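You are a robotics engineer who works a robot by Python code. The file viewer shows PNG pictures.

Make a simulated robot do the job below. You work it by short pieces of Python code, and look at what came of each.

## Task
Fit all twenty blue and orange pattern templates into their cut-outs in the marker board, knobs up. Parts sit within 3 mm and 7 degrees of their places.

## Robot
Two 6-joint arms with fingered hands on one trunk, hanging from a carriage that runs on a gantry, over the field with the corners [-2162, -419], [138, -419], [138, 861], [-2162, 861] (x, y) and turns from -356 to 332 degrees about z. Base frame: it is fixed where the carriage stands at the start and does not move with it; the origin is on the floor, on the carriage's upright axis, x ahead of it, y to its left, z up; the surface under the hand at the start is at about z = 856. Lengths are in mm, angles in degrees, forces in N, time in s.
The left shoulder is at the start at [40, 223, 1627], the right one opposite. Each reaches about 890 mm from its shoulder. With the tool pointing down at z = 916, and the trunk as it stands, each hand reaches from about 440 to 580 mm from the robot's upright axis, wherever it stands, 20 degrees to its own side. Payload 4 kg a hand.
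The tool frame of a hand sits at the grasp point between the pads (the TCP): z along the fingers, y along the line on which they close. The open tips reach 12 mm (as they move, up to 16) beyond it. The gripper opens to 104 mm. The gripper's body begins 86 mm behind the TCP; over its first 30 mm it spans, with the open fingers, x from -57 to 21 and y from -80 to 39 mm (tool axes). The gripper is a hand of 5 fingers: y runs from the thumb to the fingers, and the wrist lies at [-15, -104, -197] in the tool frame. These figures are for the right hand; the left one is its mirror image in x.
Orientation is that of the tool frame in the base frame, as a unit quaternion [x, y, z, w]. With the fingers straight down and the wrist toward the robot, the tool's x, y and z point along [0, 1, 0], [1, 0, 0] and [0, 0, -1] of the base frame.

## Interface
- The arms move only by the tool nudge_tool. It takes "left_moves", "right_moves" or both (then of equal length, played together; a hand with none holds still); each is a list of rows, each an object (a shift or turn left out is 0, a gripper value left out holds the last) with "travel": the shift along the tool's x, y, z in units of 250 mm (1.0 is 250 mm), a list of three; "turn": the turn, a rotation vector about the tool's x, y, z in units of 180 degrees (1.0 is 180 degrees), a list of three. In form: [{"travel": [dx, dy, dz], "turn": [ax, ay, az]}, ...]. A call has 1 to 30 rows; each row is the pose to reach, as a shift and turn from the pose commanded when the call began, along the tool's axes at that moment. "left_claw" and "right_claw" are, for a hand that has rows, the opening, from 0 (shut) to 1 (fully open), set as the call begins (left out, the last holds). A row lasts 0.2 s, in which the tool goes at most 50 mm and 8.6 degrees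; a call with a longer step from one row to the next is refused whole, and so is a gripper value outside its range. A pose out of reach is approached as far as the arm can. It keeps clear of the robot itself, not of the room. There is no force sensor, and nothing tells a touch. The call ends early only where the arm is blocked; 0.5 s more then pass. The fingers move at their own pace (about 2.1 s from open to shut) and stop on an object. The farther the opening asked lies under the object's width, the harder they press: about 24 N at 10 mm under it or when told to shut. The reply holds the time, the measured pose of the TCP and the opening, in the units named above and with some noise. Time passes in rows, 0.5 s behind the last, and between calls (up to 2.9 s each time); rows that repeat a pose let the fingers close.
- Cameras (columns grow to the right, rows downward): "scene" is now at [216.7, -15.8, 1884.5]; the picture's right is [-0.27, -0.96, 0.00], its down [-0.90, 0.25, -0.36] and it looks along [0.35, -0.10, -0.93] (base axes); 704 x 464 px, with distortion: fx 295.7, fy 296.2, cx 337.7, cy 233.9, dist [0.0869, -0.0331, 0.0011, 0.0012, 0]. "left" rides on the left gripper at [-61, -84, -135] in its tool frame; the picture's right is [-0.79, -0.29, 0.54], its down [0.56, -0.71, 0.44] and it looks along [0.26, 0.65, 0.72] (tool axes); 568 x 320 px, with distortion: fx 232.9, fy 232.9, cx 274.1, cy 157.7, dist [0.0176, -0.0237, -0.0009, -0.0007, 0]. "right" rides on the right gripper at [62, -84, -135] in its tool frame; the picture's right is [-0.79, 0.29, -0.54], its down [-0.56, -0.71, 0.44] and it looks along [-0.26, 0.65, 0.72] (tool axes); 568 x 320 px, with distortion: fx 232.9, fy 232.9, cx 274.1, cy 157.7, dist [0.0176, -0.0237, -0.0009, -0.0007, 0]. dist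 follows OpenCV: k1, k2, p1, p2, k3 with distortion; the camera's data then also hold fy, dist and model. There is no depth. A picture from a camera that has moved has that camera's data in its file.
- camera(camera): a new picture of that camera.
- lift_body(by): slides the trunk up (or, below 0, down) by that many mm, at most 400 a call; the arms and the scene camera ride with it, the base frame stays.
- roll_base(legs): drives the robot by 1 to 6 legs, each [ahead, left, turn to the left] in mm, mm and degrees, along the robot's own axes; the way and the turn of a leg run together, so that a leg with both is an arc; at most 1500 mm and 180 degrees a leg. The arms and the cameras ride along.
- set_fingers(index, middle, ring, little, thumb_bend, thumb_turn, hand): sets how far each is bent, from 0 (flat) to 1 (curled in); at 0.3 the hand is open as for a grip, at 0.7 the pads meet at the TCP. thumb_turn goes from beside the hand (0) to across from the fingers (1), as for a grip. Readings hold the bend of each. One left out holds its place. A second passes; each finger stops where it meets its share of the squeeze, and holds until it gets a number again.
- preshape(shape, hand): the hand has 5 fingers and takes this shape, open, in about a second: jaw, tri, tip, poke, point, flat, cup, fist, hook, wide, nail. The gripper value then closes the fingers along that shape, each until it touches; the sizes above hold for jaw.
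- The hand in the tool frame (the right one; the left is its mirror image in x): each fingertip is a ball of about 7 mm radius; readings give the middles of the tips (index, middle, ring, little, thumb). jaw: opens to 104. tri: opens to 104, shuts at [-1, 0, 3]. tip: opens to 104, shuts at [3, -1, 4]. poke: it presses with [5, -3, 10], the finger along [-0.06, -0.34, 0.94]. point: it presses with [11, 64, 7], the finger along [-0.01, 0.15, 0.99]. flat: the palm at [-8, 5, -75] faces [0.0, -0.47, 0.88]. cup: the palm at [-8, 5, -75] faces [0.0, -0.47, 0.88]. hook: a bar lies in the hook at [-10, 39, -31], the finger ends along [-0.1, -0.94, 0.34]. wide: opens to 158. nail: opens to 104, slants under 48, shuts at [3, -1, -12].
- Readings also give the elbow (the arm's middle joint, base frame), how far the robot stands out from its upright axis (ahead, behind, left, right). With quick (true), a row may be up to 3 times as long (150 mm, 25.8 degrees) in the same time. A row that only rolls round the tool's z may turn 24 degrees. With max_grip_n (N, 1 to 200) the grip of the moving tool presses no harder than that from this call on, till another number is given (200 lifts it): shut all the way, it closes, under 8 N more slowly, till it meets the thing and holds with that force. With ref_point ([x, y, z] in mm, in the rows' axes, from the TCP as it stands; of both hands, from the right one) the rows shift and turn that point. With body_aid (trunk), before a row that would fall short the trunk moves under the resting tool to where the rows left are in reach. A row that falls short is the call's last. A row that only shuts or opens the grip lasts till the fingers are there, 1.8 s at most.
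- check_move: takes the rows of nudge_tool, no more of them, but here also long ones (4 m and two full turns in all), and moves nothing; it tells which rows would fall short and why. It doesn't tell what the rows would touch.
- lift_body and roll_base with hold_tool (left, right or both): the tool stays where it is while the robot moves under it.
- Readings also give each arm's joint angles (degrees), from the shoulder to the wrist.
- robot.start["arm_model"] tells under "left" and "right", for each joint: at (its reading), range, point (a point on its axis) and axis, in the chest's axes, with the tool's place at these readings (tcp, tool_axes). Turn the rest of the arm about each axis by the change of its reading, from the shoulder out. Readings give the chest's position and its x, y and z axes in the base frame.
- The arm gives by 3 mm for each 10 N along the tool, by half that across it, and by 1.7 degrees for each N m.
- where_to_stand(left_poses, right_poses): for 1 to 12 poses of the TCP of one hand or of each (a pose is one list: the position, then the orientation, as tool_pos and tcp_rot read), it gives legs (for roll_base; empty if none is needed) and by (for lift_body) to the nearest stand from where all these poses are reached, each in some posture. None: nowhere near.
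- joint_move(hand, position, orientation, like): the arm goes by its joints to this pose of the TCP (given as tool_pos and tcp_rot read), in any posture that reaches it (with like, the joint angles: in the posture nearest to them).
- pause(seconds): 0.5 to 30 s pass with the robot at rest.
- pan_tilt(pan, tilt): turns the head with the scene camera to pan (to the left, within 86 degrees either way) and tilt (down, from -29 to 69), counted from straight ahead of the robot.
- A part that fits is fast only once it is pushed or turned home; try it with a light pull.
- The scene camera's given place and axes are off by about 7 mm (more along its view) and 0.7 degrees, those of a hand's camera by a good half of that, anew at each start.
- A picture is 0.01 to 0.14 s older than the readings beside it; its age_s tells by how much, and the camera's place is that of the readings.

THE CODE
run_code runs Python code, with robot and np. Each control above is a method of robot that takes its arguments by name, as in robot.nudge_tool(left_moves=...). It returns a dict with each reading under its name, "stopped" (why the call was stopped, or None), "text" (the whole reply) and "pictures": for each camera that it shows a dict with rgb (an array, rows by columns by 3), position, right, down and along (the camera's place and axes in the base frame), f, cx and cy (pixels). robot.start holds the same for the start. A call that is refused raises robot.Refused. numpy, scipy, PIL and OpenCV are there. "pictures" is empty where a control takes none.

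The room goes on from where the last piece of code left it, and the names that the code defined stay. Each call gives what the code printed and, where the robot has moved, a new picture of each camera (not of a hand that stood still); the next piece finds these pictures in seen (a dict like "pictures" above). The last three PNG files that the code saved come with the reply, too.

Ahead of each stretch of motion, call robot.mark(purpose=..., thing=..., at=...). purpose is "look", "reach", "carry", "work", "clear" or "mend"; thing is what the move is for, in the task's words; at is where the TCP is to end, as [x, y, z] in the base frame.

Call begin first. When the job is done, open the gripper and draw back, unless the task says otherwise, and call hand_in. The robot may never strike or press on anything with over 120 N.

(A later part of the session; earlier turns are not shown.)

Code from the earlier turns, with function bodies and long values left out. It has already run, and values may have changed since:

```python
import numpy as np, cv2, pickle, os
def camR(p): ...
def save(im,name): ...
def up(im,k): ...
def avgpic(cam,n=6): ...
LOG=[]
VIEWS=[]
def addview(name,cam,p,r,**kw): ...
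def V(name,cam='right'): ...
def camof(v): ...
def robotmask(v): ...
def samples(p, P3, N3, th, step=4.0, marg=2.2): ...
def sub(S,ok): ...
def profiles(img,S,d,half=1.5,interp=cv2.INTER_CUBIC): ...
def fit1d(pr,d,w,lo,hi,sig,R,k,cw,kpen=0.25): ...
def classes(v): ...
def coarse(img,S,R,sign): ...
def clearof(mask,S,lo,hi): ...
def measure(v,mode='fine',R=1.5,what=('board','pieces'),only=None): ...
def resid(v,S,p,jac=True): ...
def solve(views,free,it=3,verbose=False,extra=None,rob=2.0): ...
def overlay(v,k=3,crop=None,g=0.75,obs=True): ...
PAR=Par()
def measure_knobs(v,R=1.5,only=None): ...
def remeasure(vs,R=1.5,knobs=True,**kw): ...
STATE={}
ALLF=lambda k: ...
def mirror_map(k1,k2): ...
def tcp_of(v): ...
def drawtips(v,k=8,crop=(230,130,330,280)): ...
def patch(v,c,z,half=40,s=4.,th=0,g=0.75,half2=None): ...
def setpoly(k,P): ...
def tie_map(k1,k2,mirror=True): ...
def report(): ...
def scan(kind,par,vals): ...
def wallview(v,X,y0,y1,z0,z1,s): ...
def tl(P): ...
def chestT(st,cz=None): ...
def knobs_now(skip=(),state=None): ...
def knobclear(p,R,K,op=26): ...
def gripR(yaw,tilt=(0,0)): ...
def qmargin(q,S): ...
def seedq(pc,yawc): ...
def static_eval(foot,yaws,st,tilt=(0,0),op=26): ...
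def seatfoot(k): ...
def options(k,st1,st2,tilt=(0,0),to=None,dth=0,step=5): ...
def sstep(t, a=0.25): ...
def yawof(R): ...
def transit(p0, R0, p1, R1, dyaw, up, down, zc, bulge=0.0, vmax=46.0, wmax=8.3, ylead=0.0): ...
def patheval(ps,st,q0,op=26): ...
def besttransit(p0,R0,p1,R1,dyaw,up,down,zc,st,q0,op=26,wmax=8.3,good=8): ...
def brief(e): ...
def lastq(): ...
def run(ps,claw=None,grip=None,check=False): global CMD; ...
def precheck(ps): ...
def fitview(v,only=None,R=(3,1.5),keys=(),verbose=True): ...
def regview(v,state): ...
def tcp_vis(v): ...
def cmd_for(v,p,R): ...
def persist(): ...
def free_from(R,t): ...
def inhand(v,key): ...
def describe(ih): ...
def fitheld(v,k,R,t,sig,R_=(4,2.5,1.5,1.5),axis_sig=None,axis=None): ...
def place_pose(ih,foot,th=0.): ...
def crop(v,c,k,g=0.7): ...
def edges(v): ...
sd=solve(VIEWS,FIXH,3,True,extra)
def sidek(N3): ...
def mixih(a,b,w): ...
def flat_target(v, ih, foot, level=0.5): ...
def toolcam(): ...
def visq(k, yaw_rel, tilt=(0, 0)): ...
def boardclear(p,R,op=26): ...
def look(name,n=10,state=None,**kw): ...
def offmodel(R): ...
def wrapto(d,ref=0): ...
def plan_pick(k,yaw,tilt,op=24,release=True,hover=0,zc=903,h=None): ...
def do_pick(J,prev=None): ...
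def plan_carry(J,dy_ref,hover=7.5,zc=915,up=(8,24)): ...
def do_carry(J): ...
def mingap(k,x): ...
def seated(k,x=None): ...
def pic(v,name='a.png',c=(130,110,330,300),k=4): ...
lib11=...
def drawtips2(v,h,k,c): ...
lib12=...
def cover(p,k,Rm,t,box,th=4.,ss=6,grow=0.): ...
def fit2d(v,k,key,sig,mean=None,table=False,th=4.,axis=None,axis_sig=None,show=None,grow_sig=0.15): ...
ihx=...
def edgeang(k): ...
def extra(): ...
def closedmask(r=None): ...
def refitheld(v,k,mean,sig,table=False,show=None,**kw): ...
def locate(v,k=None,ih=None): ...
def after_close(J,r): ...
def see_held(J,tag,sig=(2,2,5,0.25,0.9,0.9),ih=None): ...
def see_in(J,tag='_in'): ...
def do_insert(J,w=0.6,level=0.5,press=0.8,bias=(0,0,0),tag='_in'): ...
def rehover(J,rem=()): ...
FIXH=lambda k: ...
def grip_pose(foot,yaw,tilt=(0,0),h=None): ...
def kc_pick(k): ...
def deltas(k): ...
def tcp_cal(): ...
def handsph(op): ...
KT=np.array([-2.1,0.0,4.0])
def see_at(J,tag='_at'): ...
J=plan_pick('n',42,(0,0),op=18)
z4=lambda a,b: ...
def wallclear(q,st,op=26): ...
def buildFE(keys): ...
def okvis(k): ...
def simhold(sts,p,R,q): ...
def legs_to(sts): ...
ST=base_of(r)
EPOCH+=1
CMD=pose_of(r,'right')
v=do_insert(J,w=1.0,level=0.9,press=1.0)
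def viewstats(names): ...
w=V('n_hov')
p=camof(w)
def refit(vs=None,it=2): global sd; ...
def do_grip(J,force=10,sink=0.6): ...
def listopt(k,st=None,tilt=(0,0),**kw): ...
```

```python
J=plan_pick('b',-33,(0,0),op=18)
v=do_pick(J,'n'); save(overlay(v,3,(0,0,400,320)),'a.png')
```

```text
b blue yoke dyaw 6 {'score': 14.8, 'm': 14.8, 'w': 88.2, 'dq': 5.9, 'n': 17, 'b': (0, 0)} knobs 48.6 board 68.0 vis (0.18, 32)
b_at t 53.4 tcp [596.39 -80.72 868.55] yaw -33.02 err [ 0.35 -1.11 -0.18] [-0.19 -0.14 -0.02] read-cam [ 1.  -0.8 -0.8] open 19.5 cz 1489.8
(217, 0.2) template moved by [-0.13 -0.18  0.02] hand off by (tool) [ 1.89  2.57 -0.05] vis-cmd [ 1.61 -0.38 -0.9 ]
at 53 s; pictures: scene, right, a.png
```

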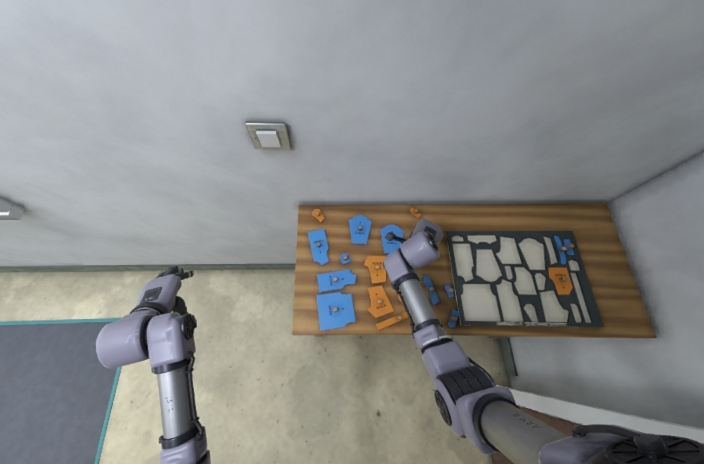

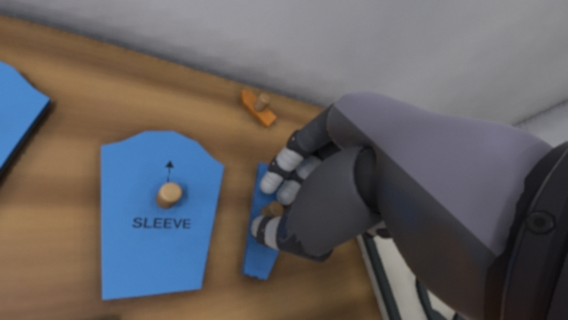

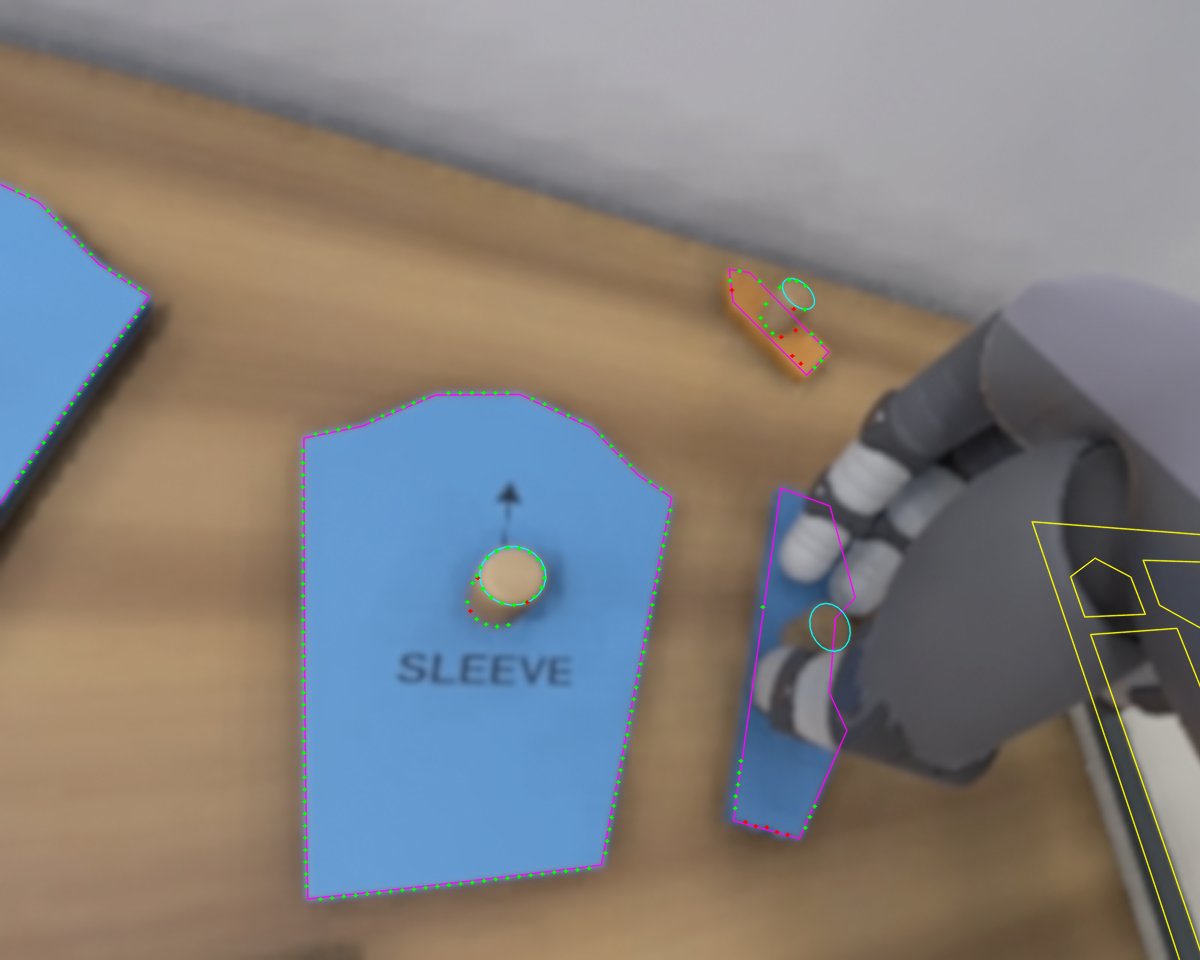

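```python
v=do_grip(J); plan_carry(J,-71)
```

```text
tips [[5.7, 8.0, 4.3], [-9.6, 7.8, 3.8], [-0.5, -11.9, 3.1]] open 4.2
b_grip t 54.6 tcp [592.92 -80.89 867.04] yaw -33.03 err [ 0.06 -1.09 -1.04] [-0.22 -0.2  -0.03] read-cam [1.  0.1 1.3] open 4.2 cz 1489.8
located (198, 0.1)
held b [592.18 -81.93  70.67 853.45  -0.01   0.08] sd [0.06 0.13 0.19 0.19 0.47 0.27] n 31 rms 0.22 | scene n 197 mad 0.09 
   foot [-2.8  -1.17 14.25] axis@tips [-2.82 -1.11] tilt(x,y) [-0.11  0.36] spin -13.67
fit2d b [592.24 -81.79  70.7  853.6   -0.09   0.31] grow 0.29 sd [0.04 0.12 0.11 0.17 0.44 0.18] px 1650 rms 2.7 
   foot [-2.65 -1.19 14.09] axis@tips [-2.63 -1.1 ] tilt(x,y) [0.08 0.51] spin -13.69
   shift on closing [-1.08  0.16] spin -0.5 vis-cmd [ 1.79 -0.34 -0.39]
b dyaw -70.7 to yaw -104 {'score': 14.6, 'm': 14.6, 'w': 21.1, 'dq': 7.2, 'n': 15, 'b': (0, 0)} knobs at seat 164.8
at 55 s; pictures: scene, right, b.png
```

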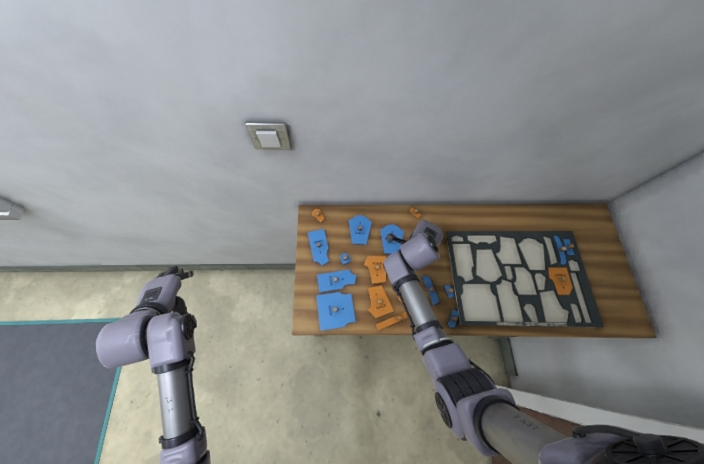

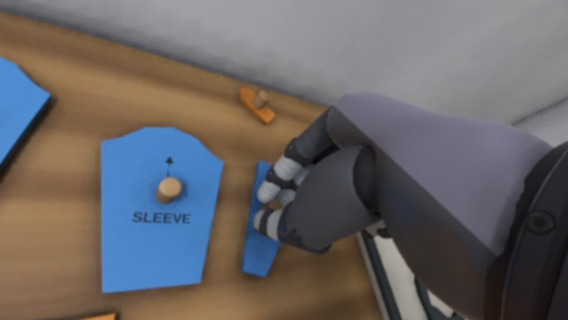

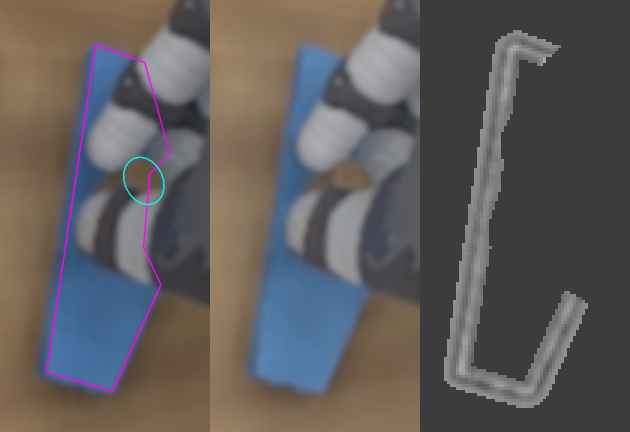

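```python
def offmodel(R,p=None):
    vs=[v for v in VIEWS if 'cmd' in v and not '_in' in v['name'] and len(v['obs'])]
    P=np.array([v['cmd'][0][:2] for v in vs]+[CMD[0][:2] if p is None else p[:2]]); Y=np.radians([yawof(v['cmd'][1]) for v in vs]+[yawof(R)]); E=np.array([v['epoch'] for v in vs]+[EPOCH])
    same=E[:,None]==E[None]; D=((P[:,None]-P[None])**2).sum(2); cy=np.cos(Y[:,None]-Y[None])
    K=0.6**2+same*(1.0**2+1.3**2*np.exp(-D/2/260**2))+0.5**2*cy+0.6**2*np.exp(-D/2/200**2)*np.exp(cy-1)
    b=np.array([tcp_vis(v)[0]-v['cmd'][0] for v in vs]); return K[-1,:-1]@np.linalg.solve(K[:-1,:-1]+0.5**2*np.eye(len(vs)),b)
lib11=lib11.replace("pg-offmodel(Rg)","pg-offmodel(Rg,pg)").replace("p1-offmodel(R1)","p1-offmodel(R1,p1)")
import re
def redefine(src,name):
    m=re.search(r'^def '+name+r'\(.*?(?=^def |\Z)',src,re.S|re.M); exec(m.group(0),globals())
redefine(lib11,'plan_pick'); redefine(lib11,'plan_carry')
plan_carry(J,-71)
v=do_carry(J); save(overlay(v,3,(0,0,400,320)),'a.png')
```

```text
b dyaw -70.7 to yaw -104 {'score': 14.6, 'm': 14.6, 'w': 22.2, 'dq': 7.2, 'n': 15, 'b': (0, 0)} knobs at seat 164.8
tips [[6.0, 6.9, 2.4], [-9.4, 7.9, 3.8], [0.0, -10.9, 2.7]]
b_hov t 58.1 tcp [ 604.87 -294.21  880.71] yaw -103.67 err [-1.84 -0.38 -0.59] [0.22 0.02 0.03] read-cam [ 1.8 -0.9  1.2] open 3.7 cz 1489.8
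located (167, 0.32)
fit2d b [ 603.66 -294.35   -1.08  866.27    0.61    2.11] grow 0.66 sd [0.12 0.09 0.23 0.23 0.42 0.72] px 1707 rms 1.5 
   foot [-1.38 -0.55 13.98] axis@tips [-1.   -0.57] tilt(x,y) [ 2.18 -0.07] spin -12.71
   was foot [-2.65 -1.19 14.09] axis@tips [-2.63 -1.1 ] tilt(x,y) [0.08 0.51] spin -13.69
   off seat: xy [-0.44 -0.99] spin -1.08 height 7.49 tilt [0.6 2.1] | vis-cmd [-1.84 -1.42 -1.05]
at 58 s; pictures: scene, right, b.png, a.png
```

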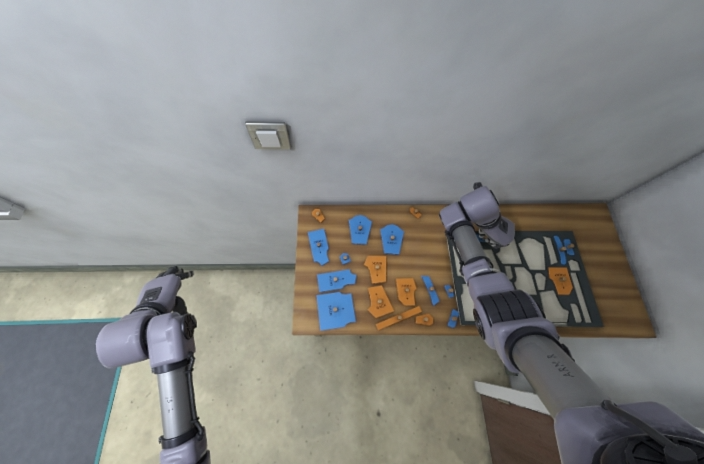

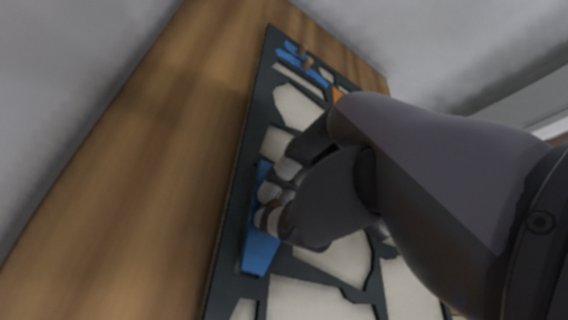

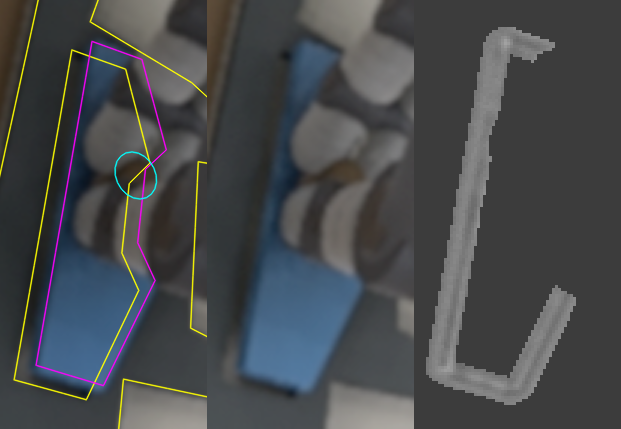

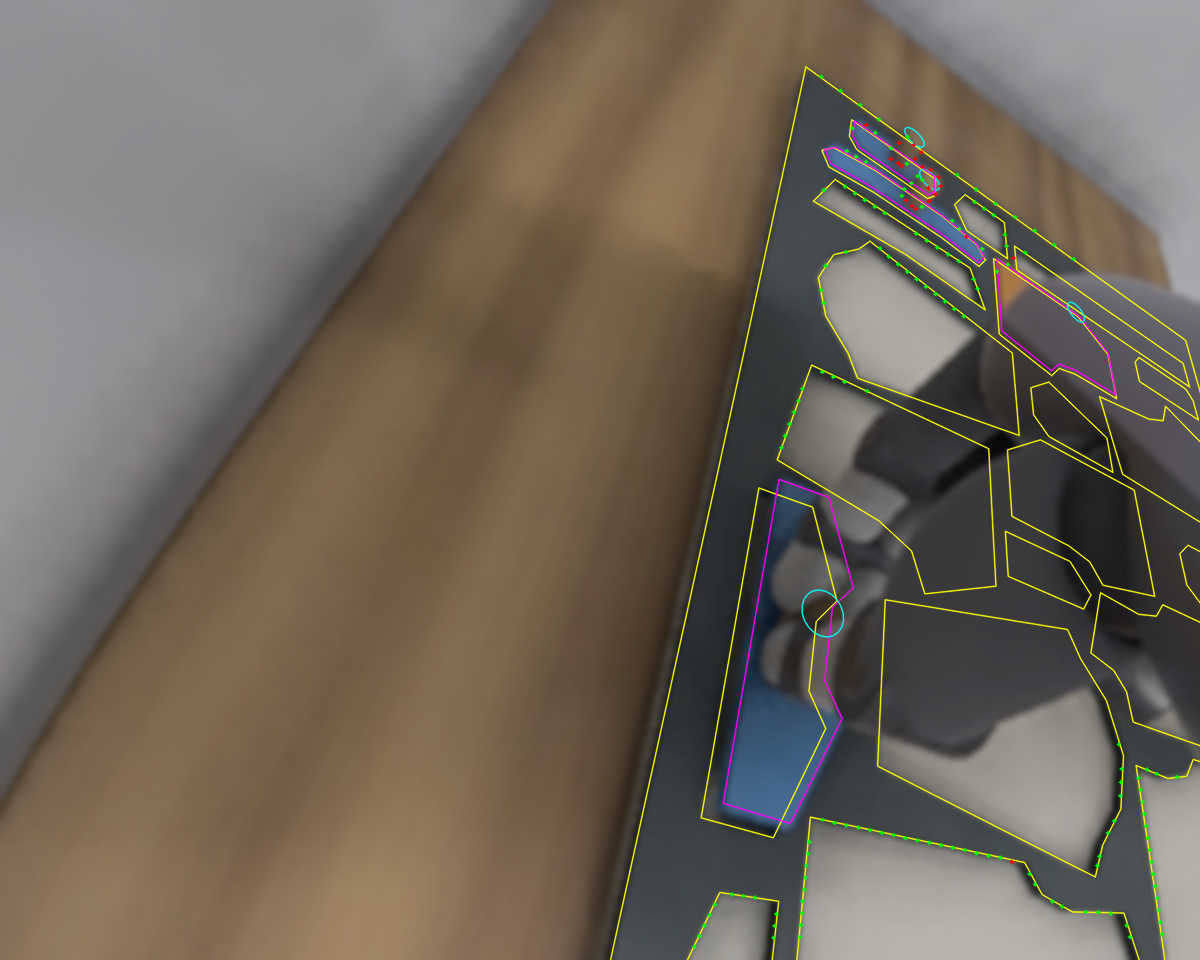

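```python
lib12b=lib12.replace("def cover(p,k,Rm,t,box,th=4.,ss=6,grow=0.):","def cover(p,k,Rm,t,box,th=4.,ss=6,grow=0.,kd=0.15,kl=0.95):").replace("ks=sidek(N3)","ks=np.clip(kd+(kl-kd)*(sidek(N3)-0.15)/0.8,0,1.0)")
lib12b=lib12b.replace("grow=x[nx])","grow=x[nx],kd=x[nx+1],kl=x[nx+2])").replace("(x[nx]-0.1)/grow_sig]","(x[nx]-GROW)/grow_sig,(x[nx+1]-0.25)/0.1,(x[nx+2]-0.85)/0.12]").replace("x=np.r_[x0,0.1]; st=np.r_[[0.15,0.15,0.3,0.15,0.4,0.4][:nx],0.1]","x=np.r_[x0,GROW,0.25,0.85]; st=np.r_[[0.15,0.15,0.3,0.15,0.4,0.4][:nx],0.1,0.05,0.05]")
lib12b=lib12b.replace("range(nx+1)","range(nx+3)").replace("np.zeros(nx+1)","np.zeros(nx+3)").replace("np.eye(nx+1)","np.eye(nx+3)").replace("'grow %.2f'%x[nx]","'grow,kd,kl',x[nx:].round(2)").replace("grow_sig=0.15","grow_sig=0.1")
GROW=0.3; open('lib12.py','w').write(lib12b); exec(lib12b)
for k,ns in[('h',('h_grip','h_hov','h_hov2')),('n',('n_grip','n_mid','n_hov')),('b',('b_grip','b_hov'))]:
    for n in ns:
        w=V(n); kk=('free',k,n); t,R=tcp_vis(w)
        if n.endswith('grip'):
            m=PAR[kk].copy(); m[3]=PAR['zt'][0]+4; m[4:]=0; print(n); refitheld(w,k,m,[3,3,8,0.2,0.7,0.7],True); ihx=inhand(w,kk)
        else: print(n); refitheld(w,k,free_from(R@ihx[1],t+R@ihx[0]),[2,2,5,0.25,1.5,1.5],False)
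c=(230,150,310,290)
def edges(v,col='b'):
    im=v['rgb'].astype(np.float32); f=(im[...,2]-im[...,0])*(1 if col=='b' else -1); f=up(f[c[1]:c[3],c[0]:c[2]],6); lo,hi=np.percentile(f,25),np.percentile(f,93); return cv2.findContours((f>(lo+hi)/2).astype(np.uint8),cv2.RETR_LIST,cv2.CHAIN_APPROX_NONE)[0]
b1=crop(V('b_grip'),c,6); b2=crop(V('b_hov'),c,6,0.55); b3=b2.copy()
cv2.drawContours(b3,edges(V('b_grip')),-1,(255,255,0),1); cv2.drawContours(b3,edges(V('b_hov')),-1,(255,0,0),1)
save(np.hstack([b1,b2,b3]),'a.png')
```

```text
h_grip
fit2d h [ 611.38 -152.79  175.36  853.24   -0.55   -0.23] grow,kd,kl [0.22 0.17 0.85] sd [0.11 0.16 0.32 0.16 0.4  0.48] px 1004 rms 2.8 
   foot [-2.61 -0.24 16.39] axis@tips [-2.49 -0.11] tilt(x,y) [0.52 0.57] spin -3.32
h_hov
fit2d h [ 561.48 -522.16   -0.48  867.77   -0.14   -0.47] grow,kd,kl [0.35 0.27 0.81] sd [0.16 0.21 0.48 0.23 1.19 0.79] px 1010 rms 1.4 
   foot [-2.58 -0.61 16.42] axis@tips [-2.59 -0.53] tilt(x,y) [-0.03  0.36] spin -2.93
h_hov2
fit2d h [ 565.51 -519.85   -0.75  863.68   -0.14   -0.16] grow,kd,kl [0.36 0.28 0.81] sd [0.19 0.21 0.52 0.22 1.19 0.9 ] px 1009 rms 1.4 
   foot [-2.69 -0.57 16.41] axis@tips [-2.59 -0.42] tilt(x,y) [0.46 0.73] spin -2.63
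n_grip
fit2d n [513.8  -58.46  83.76 853.3    0.15   0.13] grow,kd,kl [0.31 0.3  0.69] sd [0.13 0.05 0.14 0.17 0.25 0.35] px 2006 rms 3.7 
   foot [-0.92 -1.74 16.2 ] axis@tips [-0.98 -1.79] tilt(x,y) [-0.25 -0.22] spin 48.30
n_mid
fit2d n [ 478.06 -435.74    9.51  899.09    2.     -0.55] grow,kd,kl [0.06 0.23 0.97] sd [0.07 0.12 0.1  0.18 0.32 0.2 ] px 2006 rms 2.1 
   foot [-0.48 -1.75 16.51] axis@tips [-0.9  -1.64] tilt(x,y) [-1.9   0.47] spin 49.85
n_hov
fit2d n [ 473.93 -494.35   -1.51  865.54    3.77    0.32] grow,kd,kl [0.5  0.22 0.78] sd [0.04 0.11 0.11 0.15 0.37 0.18] px 2022 rms 2.0 
   foot [-0.32 -1.43 16.21] axis@tips [-0.86 -0.88] tilt(x,y) [-2.51  2.54] spin 51.38
b_grip
fit2d b [592.09 -81.57  70.71 853.64   0.07   0.25] grow,kd,kl [0.33 0.23 0.79] sd [0.05 0.11 0.11 0.15 0.51 0.21] px 1657 rms 2.4 
   foot [-2.5  -1.33 13.93] axis@tips [-2.51 -1.23] tilt(x,y) [-0.07  0.55] spin -13.70
b_hov
fit2d b [ 603.32 -293.99   -0.63  866.42   -0.45    0.39] grow,kd,kl [0.37 0.49 0.78] sd [0.18 0.12 0.29 0.22 0.48 0.84] px 1666 rms 1.2 
   foot [-1.8  -0.82 13.83] axis@tips [-1.76 -0.94] tilt(x,y) [ 0.25 -0.69] spin -13.16
at 58 s; pictures: a.png
```

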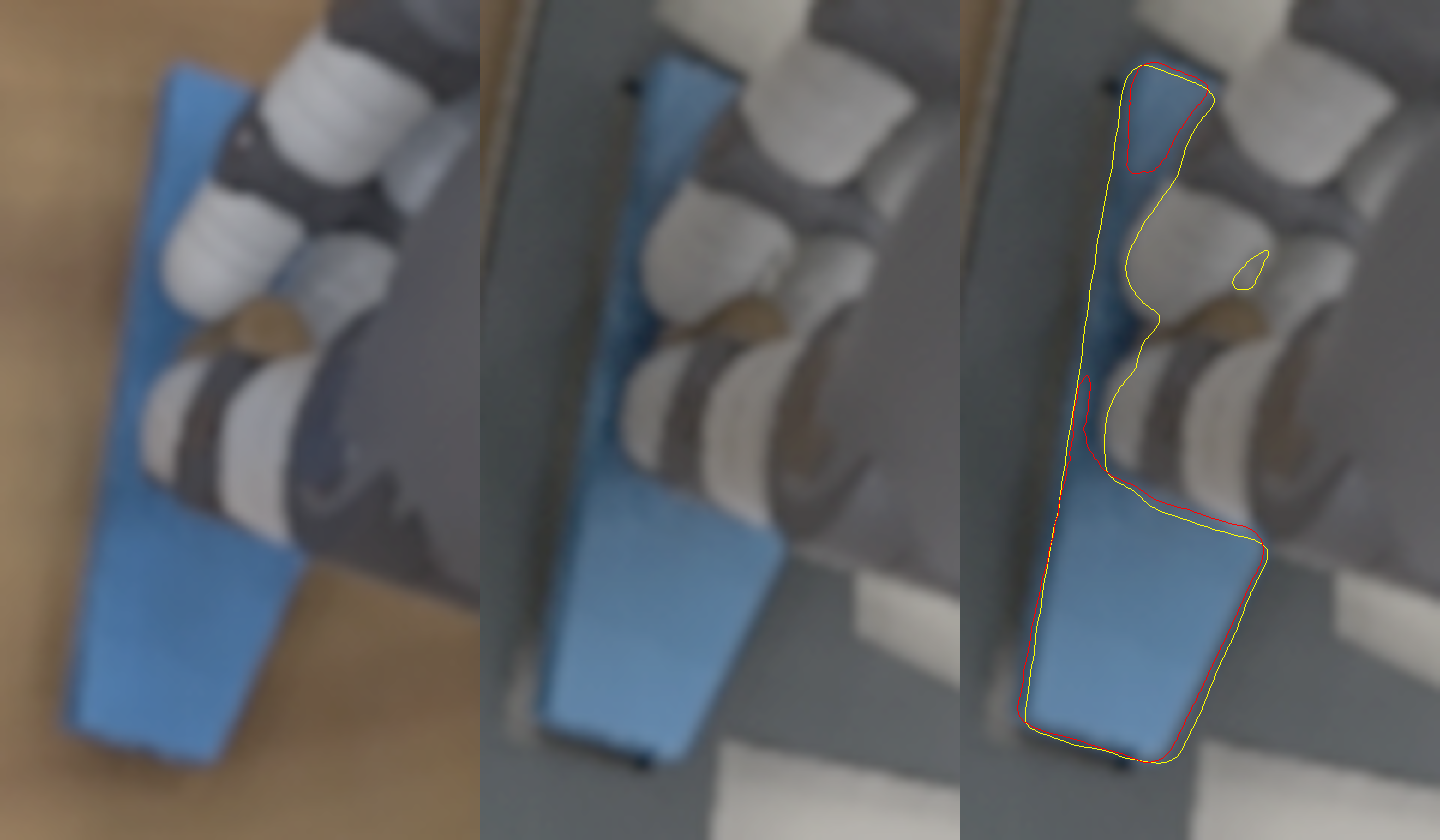

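```python
rehover(J); print(describe(J['ih0']),'\n',describe(J['ih']))
v=do_insert(J,w=0.8,level=0.6,press=1.0); save(overlay(v,3,(150,20,420,320)),'a.png')
```

```text
off seat: xy [-0.76 -0.59] spin -0.62 height 7.73 tilt [-0.4  0.4] mad 0.27 zs-zb [1.]
foot [-2.5  -1.33 13.93] axis@tips [-2.51 -1.23] tilt(x,y) [-0.07  0.55] spin -13.70 
 foot [-1.8  -0.82 13.83] axis@tips [-1.76 -0.94] tilt(x,y) [ 0.25 -0.69] spin -13.16
correction [ 0.84  0.45 -7.71] [ 0.14 -0.16  0.51]
tips [[5.9, 7.6, 3.5], [-9.4, 7.9, 3.8], [0.0, -10.9, 2.7]]
b_in t 59.2 tcp [ 606.77 -294.92  874.94] yaw -103.23 err [-0.78 -1.53  2.35] [ 0.08  0.06 -0.04] read-cam [0.9 1.8 0.3] open 2.9 cz 1490.0
fit2d b [ 605.13 -293.55   -0.29  859.87   -0.14    0.13] grow,kd,kl [0.31 0.34 0.81] sd [0.17 0.12 0.21 0.25 0.37 0.66] px 1578 rms 1.0 
   foot [-2.36 -0.74 13.76] axis@tips [-2.33 -0.81] tilt(x,y) [ 0.18 -0.4 ] spin -13.00
(162, 0.27) hand over target [ 1.44 -0.09  1.16] | template: xy [ 0.98 -0.2 ] spin -0.29 over board top 2.25 tilt [-0.1  0.1] gap -0.05
at 59 s; pictures: scene, right, b.png, a.png
```

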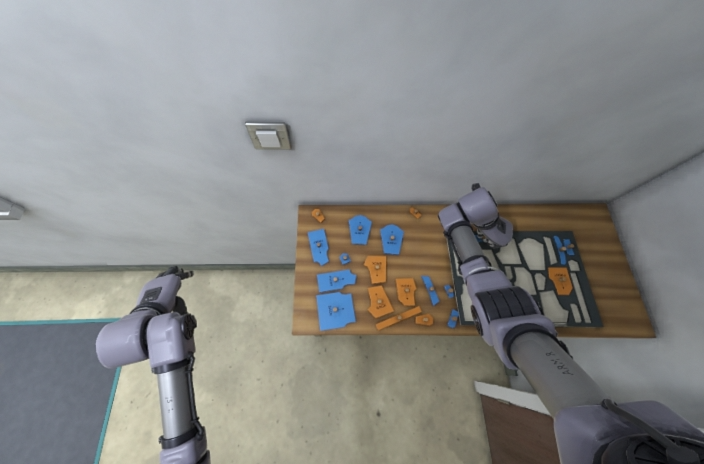

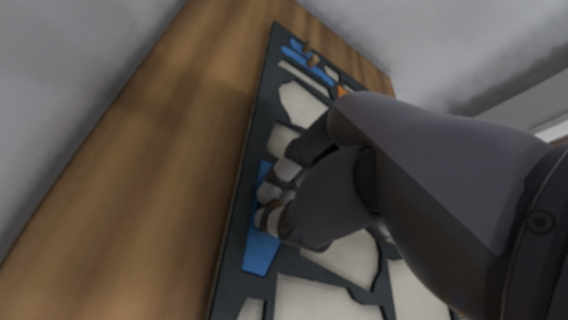

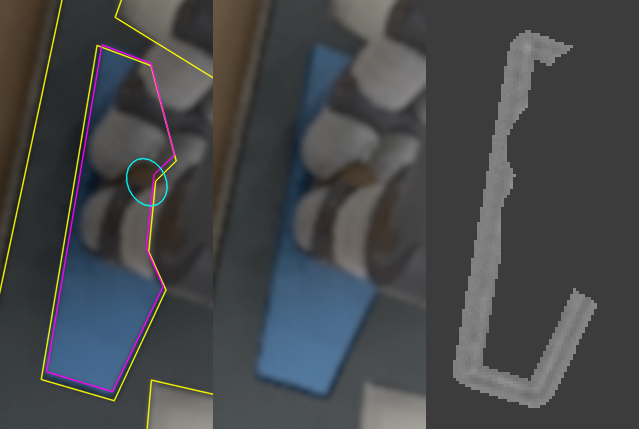

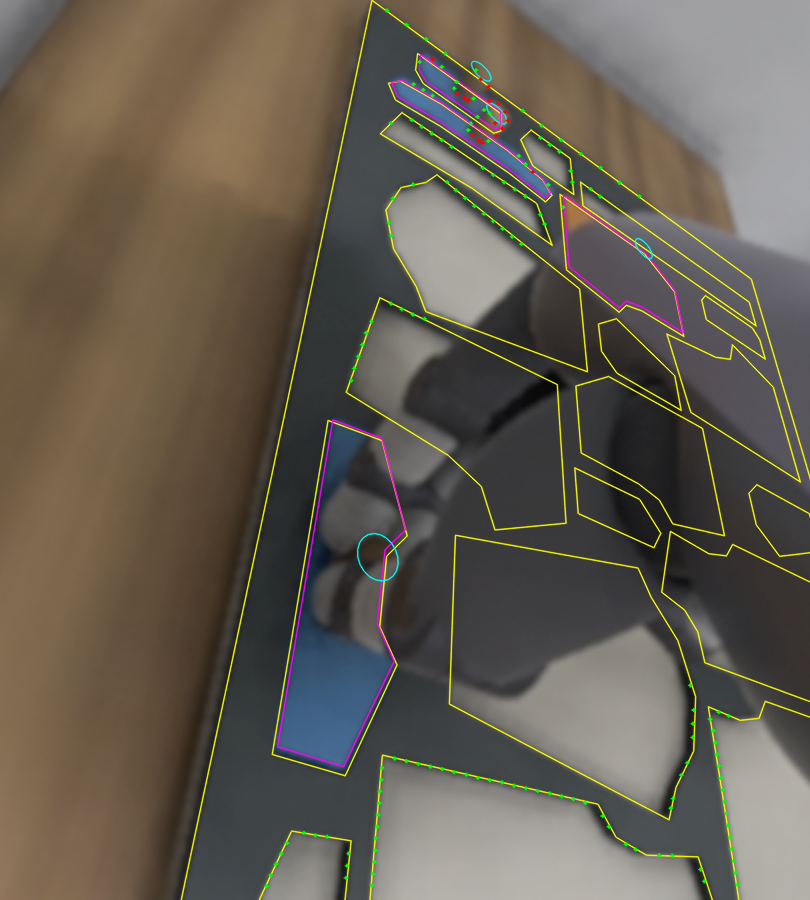

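```python
def verify(k,verbose=True,cams=('right','scene'),kinds=('piece','knob'),tilt=2.):
    key=STATE[k]; fk=('free',k,'verify'); x=PAR[key]; PAR.add(fk,[x[0],x[1],x[2],PAR['zs'][0],0,0],[3,3,5,4,tilt,tilt]); vs=[]
    for w in VIEWS:
        ob=[dict(S,key=fk) for S in w['obs'] if S.get('key')==key and S['kind'] in kinds]
        if ob and w['cam'] in cams: u=dict(w); u['obs']=ob; vs.append(u)
    if not vs: print(k,'not seen'); return
    s=solve(vs,lambda kk:kk==fk,4)[fk]; x=PAR[fk]
    if verbose: print(k,'views',len(vs),'n',sum(len(S['E']) for u in vs for S in u['obs']),'xy',(x[:2]-PAR['knob',k]).round(2),'spin %.2f'%x[2],'over board %.2f'%(x[3]-PAR['zb'][0]),'tilt',x[4:].round(1),'sd',s.round(2))
    return x,s
p,_=avgpic('scene',4); w=addview('b_in','scene',p,LOG[-1]); regview(w,J['st']); fitview(w)
for k in 'hin':
    verify(k); verify(k,kinds=('piece',),tilt=0.1)
save(np.hstack([crop(V('b_hov'),(260,25,360,110),7,0.6),crop(V('n_in'),(215,65,315,150),7,0.6)]),'a.png')
save(np.hstack([crop(V('b_hov'),(230,215,300,295),9,0.55),crop(V('b_in'),(230,215,300,295),9,0.55)]),'b.png')
```

```text
n 327 mad px 0.119
h views 8 n 209 xy [0.15 0.37] spin -0.11 over board 1.60 tilt [-1.1 -0.4] sd [0.06 0.06 0.1  0.09 0.26 0.12]
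h views 8 n 91 xy [0.17 0.39] spin -0.29 over board 1.74 tilt [ 0. -0.] sd [0.09 0.08 0.08 0.11 0.1  0.08]
i views 5 n 68 xy [-0.27 -0.17] spin -0.10 over board 1.33 tilt [-1.9 -0.4] sd [0.13 0.2  0.83 0.14 0.54 0.42]
i views 5 n 15 xy [-0.08 -0.48] spin -0.80 over board 1.40 tilt [-0.  0.] sd [0.23 0.42 0.84 0.24 0.1  0.1 ]
n views 3 n 11 xy [0.35 0.03] spin -0.12 over board 1.52 tilt [0.1 0.1] sd [0.37 0.98 1.6  1.09 1.74 1.68]
n views 3 n 11 xy [0.35 0.01] spin -0.05 over board 1.42 tilt [0. 0.] sd [0.35 0.66 1.36 0.52 0.1  0.1 ]
at 59 s; pictures: a.png, b.png
```

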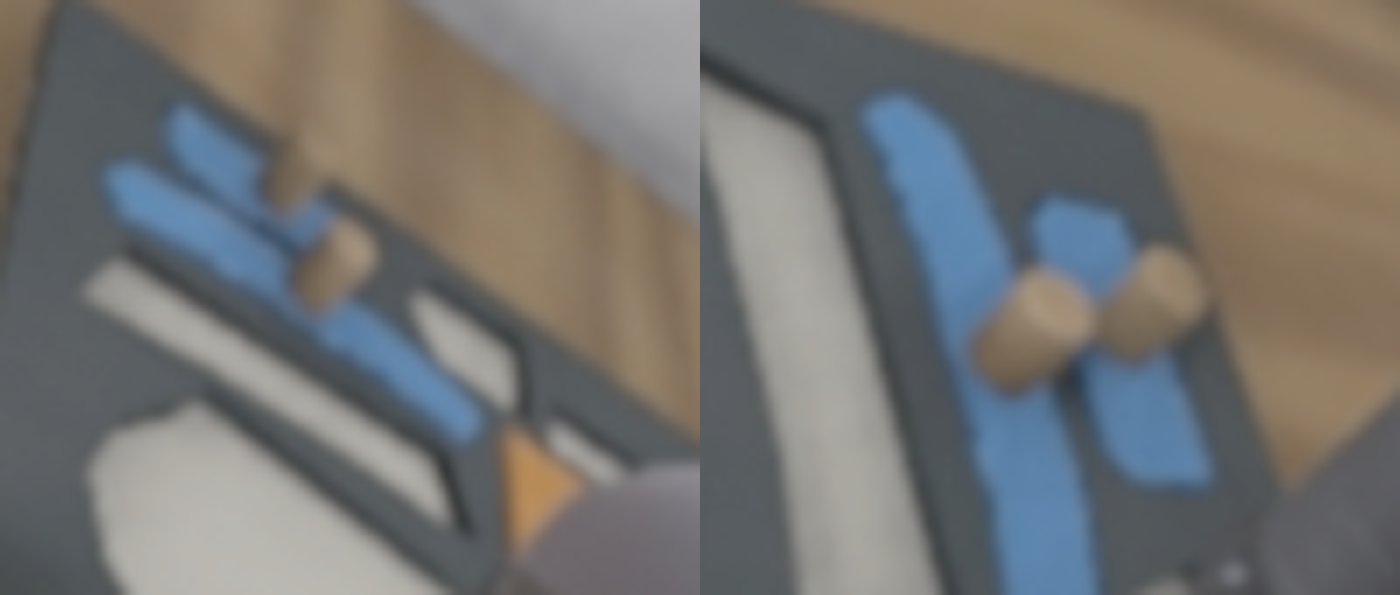

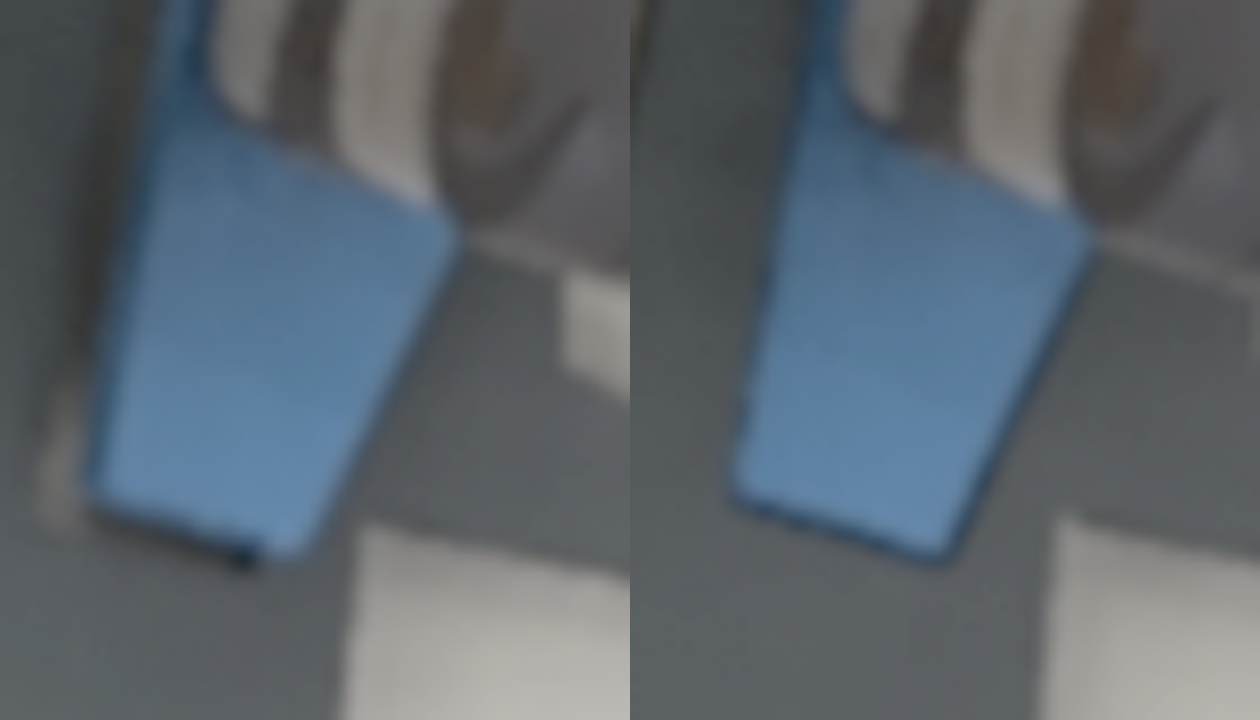

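```python
PROUD=1.5
def refit(vs=None,it=2):
    global sd
    if vs: remeasure(vs,1.5)
    for w in VIEWS: w['obs']=[S for S in w['obs'] if S.get('key',('',))[0]!='free']
    for i in range(it):
        PAR.v['zs'][:]=PAR['zb']+PROUD; sd=solve(VIEWS,FIXH,1,False,extra)
    PAR.v['zs'][:]=PAR['zb']+PROUD
def mark_seated(J):
    k=J['k']; x=J['x'][:3].copy(); c=PAR['knob',k]; x[:2]=c+np.clip(x[:2]-c,-0.5,0.5); x[2]=np.clip(x[2],-0.8,0.8); seated(k,x)
    PAR.prior[STATE[k]]=(np.r_[c,0],np.array([0.8,0.8,1.5]))
mark_seated(J); refit(None,1)
J=plan_pick('d',72,(0,0),op=19)
v=do_pick(J,'b'); save(overlay(v,3,(0,0,400,320)),'a.png')
```

```text
d blue SLEEVE (1) dyaw 175 {'score': 21.3, 'm': 28.5, 'w': 22.3, 'dq': 10.7, 'n': 29, 'b': (0, 0)} knobs 57.2 board 141.4 vis (0.13, 57)
d_at t 66.5 tcp [603.58 -10.63 867.88] yaw 71.73 err [ 0.01 -0.37 -0.69] [ 0.37 -0.24 -0.27] read-cam [ 1.  -1.2  0.3] open 19.5 cz 1489.8
(373, 0.16) template moved by [ 0.   -0.22 -0.01] hand off by (tool) [1.2  0.69 0.32] vis-cmd [-0.33  0.9  -1.13]
at 67 s; pictures: scene, right, a.png
```

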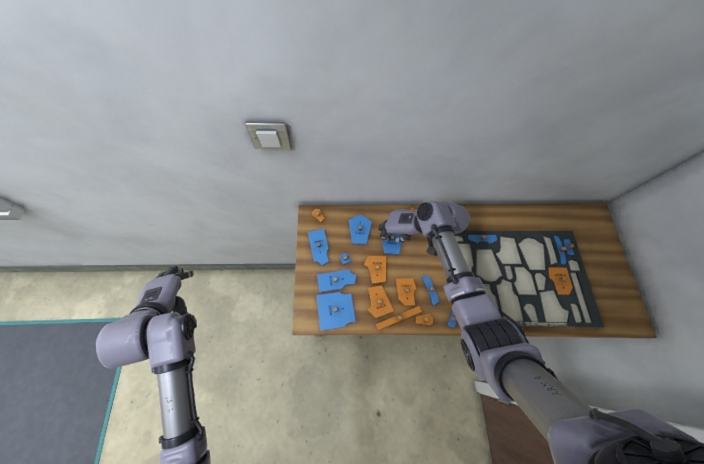

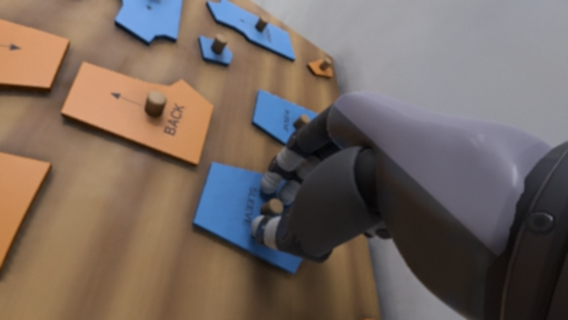

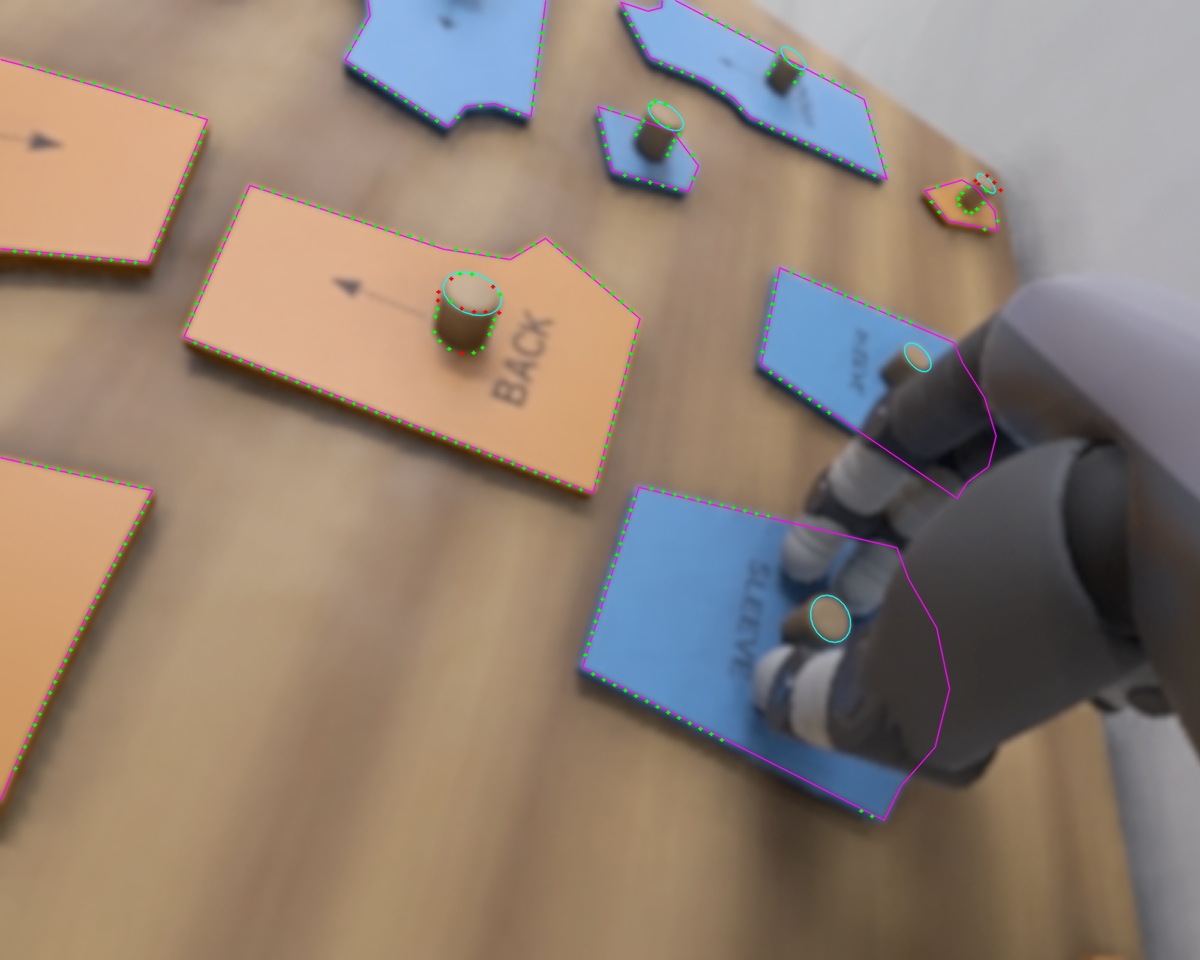

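```python
def grip_ok(J):
    r=LOG[-1]; f,Rm=J['ih0']; T=np.array(r['right_fingertips'])
    assert 1.5<r['right_opening']<9.5, 'opening'
    assert np.abs(f[:2]-KT[:2]).max()<4.5 or J['tilt']!=(0,0), 'in-hand place'
v=do_grip(J); grip_ok(J); plan_carry(J,-175)
v=do_carry(J); save(overlay(v,3,(0,0,400,320)),'a.png')
```

```text
tips [[5.8, 7.6, 4.0], [-10.4, 7.6, 4.8], [-0.1, -10.9, 3.0]] open 4.4
d_grip t 67.8 tcp [602.97 -11.97 867.17] yaw 71.73 err [-1.52 -0.69 -1.12] [ 0.18 -0.23 -0.27] read-cam [ 1.3 -0.4  0.8] open 4.4 cz 1489.8
located (340, 0.14)
held d [605.57 -12.24 174.05 853.45   0.03   0.78] sd [0.08 0.07 0.09 0.12 0.17 0.27] n 58 rms 0.18 | scene n 339 mad 0.14 
   foot [-2.68 -0.63 13.97] axis@tips [-2.84 -0.55] tilt(x,y) [-0.93  0.45] spin -12.31
fit2d d [605.45 -12.21 174.16 853.47  -0.34   1.12] grow,kd,kl [0.35 0.22 0.66] sd [0.07 0.07 0.05 0.12 0.14 0.14] px 2269 rms 2.6 
   foot [-2.57 -0.63 13.96] axis@tips [-2.76 -0.47] tilt(x,y) [-1.13  0.91] spin -12.41
   shift on closing [-0.7  -1.18] spin -0.5 vis-cmd [-1.33  0.44 -0.87]
d dyaw -174.2 to yaw -102 {'score': 21.5, 'm': 21.8, 'w': 64.3, 'dq': 10.5, 'n': 28, 'b': (0, 0)} knobs at seat 66.4
tips [[5.8, 7.6, 4.0], [-10.4, 7.6, 4.8], [-0.1, -10.6, 3.1]]
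d_hov t 73.9 tcp [ 521.02 -293.64  882.39] yaw -102.24 err [-0.7  -0.76  0.65] [-0.02 -0.13 -0.09] read-cam [ 1.7  0.3 -1.5] open 2.2 cz 1489.8
located (423, 0.27)
fit2d d [ 518.82 -292.38    0.77  866.88    1.25   -2.81] grow,kd,kl [0.26 0.39 0.84] sd [0.1  0.09 0.11 0.19 0.31 0.27] px 2253 rms 1.2 
   foot [-2.41 -0.9  13.91] axis@tips [-2.81 -0.58] tilt(x,y) [-2.28  1.83] spin -12.98
   was foot [-2.57 -0.63 13.96] axis@tips [-2.76 -0.47] tilt(x,y) [-1.13  0.91] spin -12.41
   off seat: xy [0.94 0.84] spin 0.77 height 7.61 tilt [ 1.2 -2.8] | vis-cmd [-0.77 -0.88 -0.94]
at 74 s; pictures: scene, right, b.png, a.png
```

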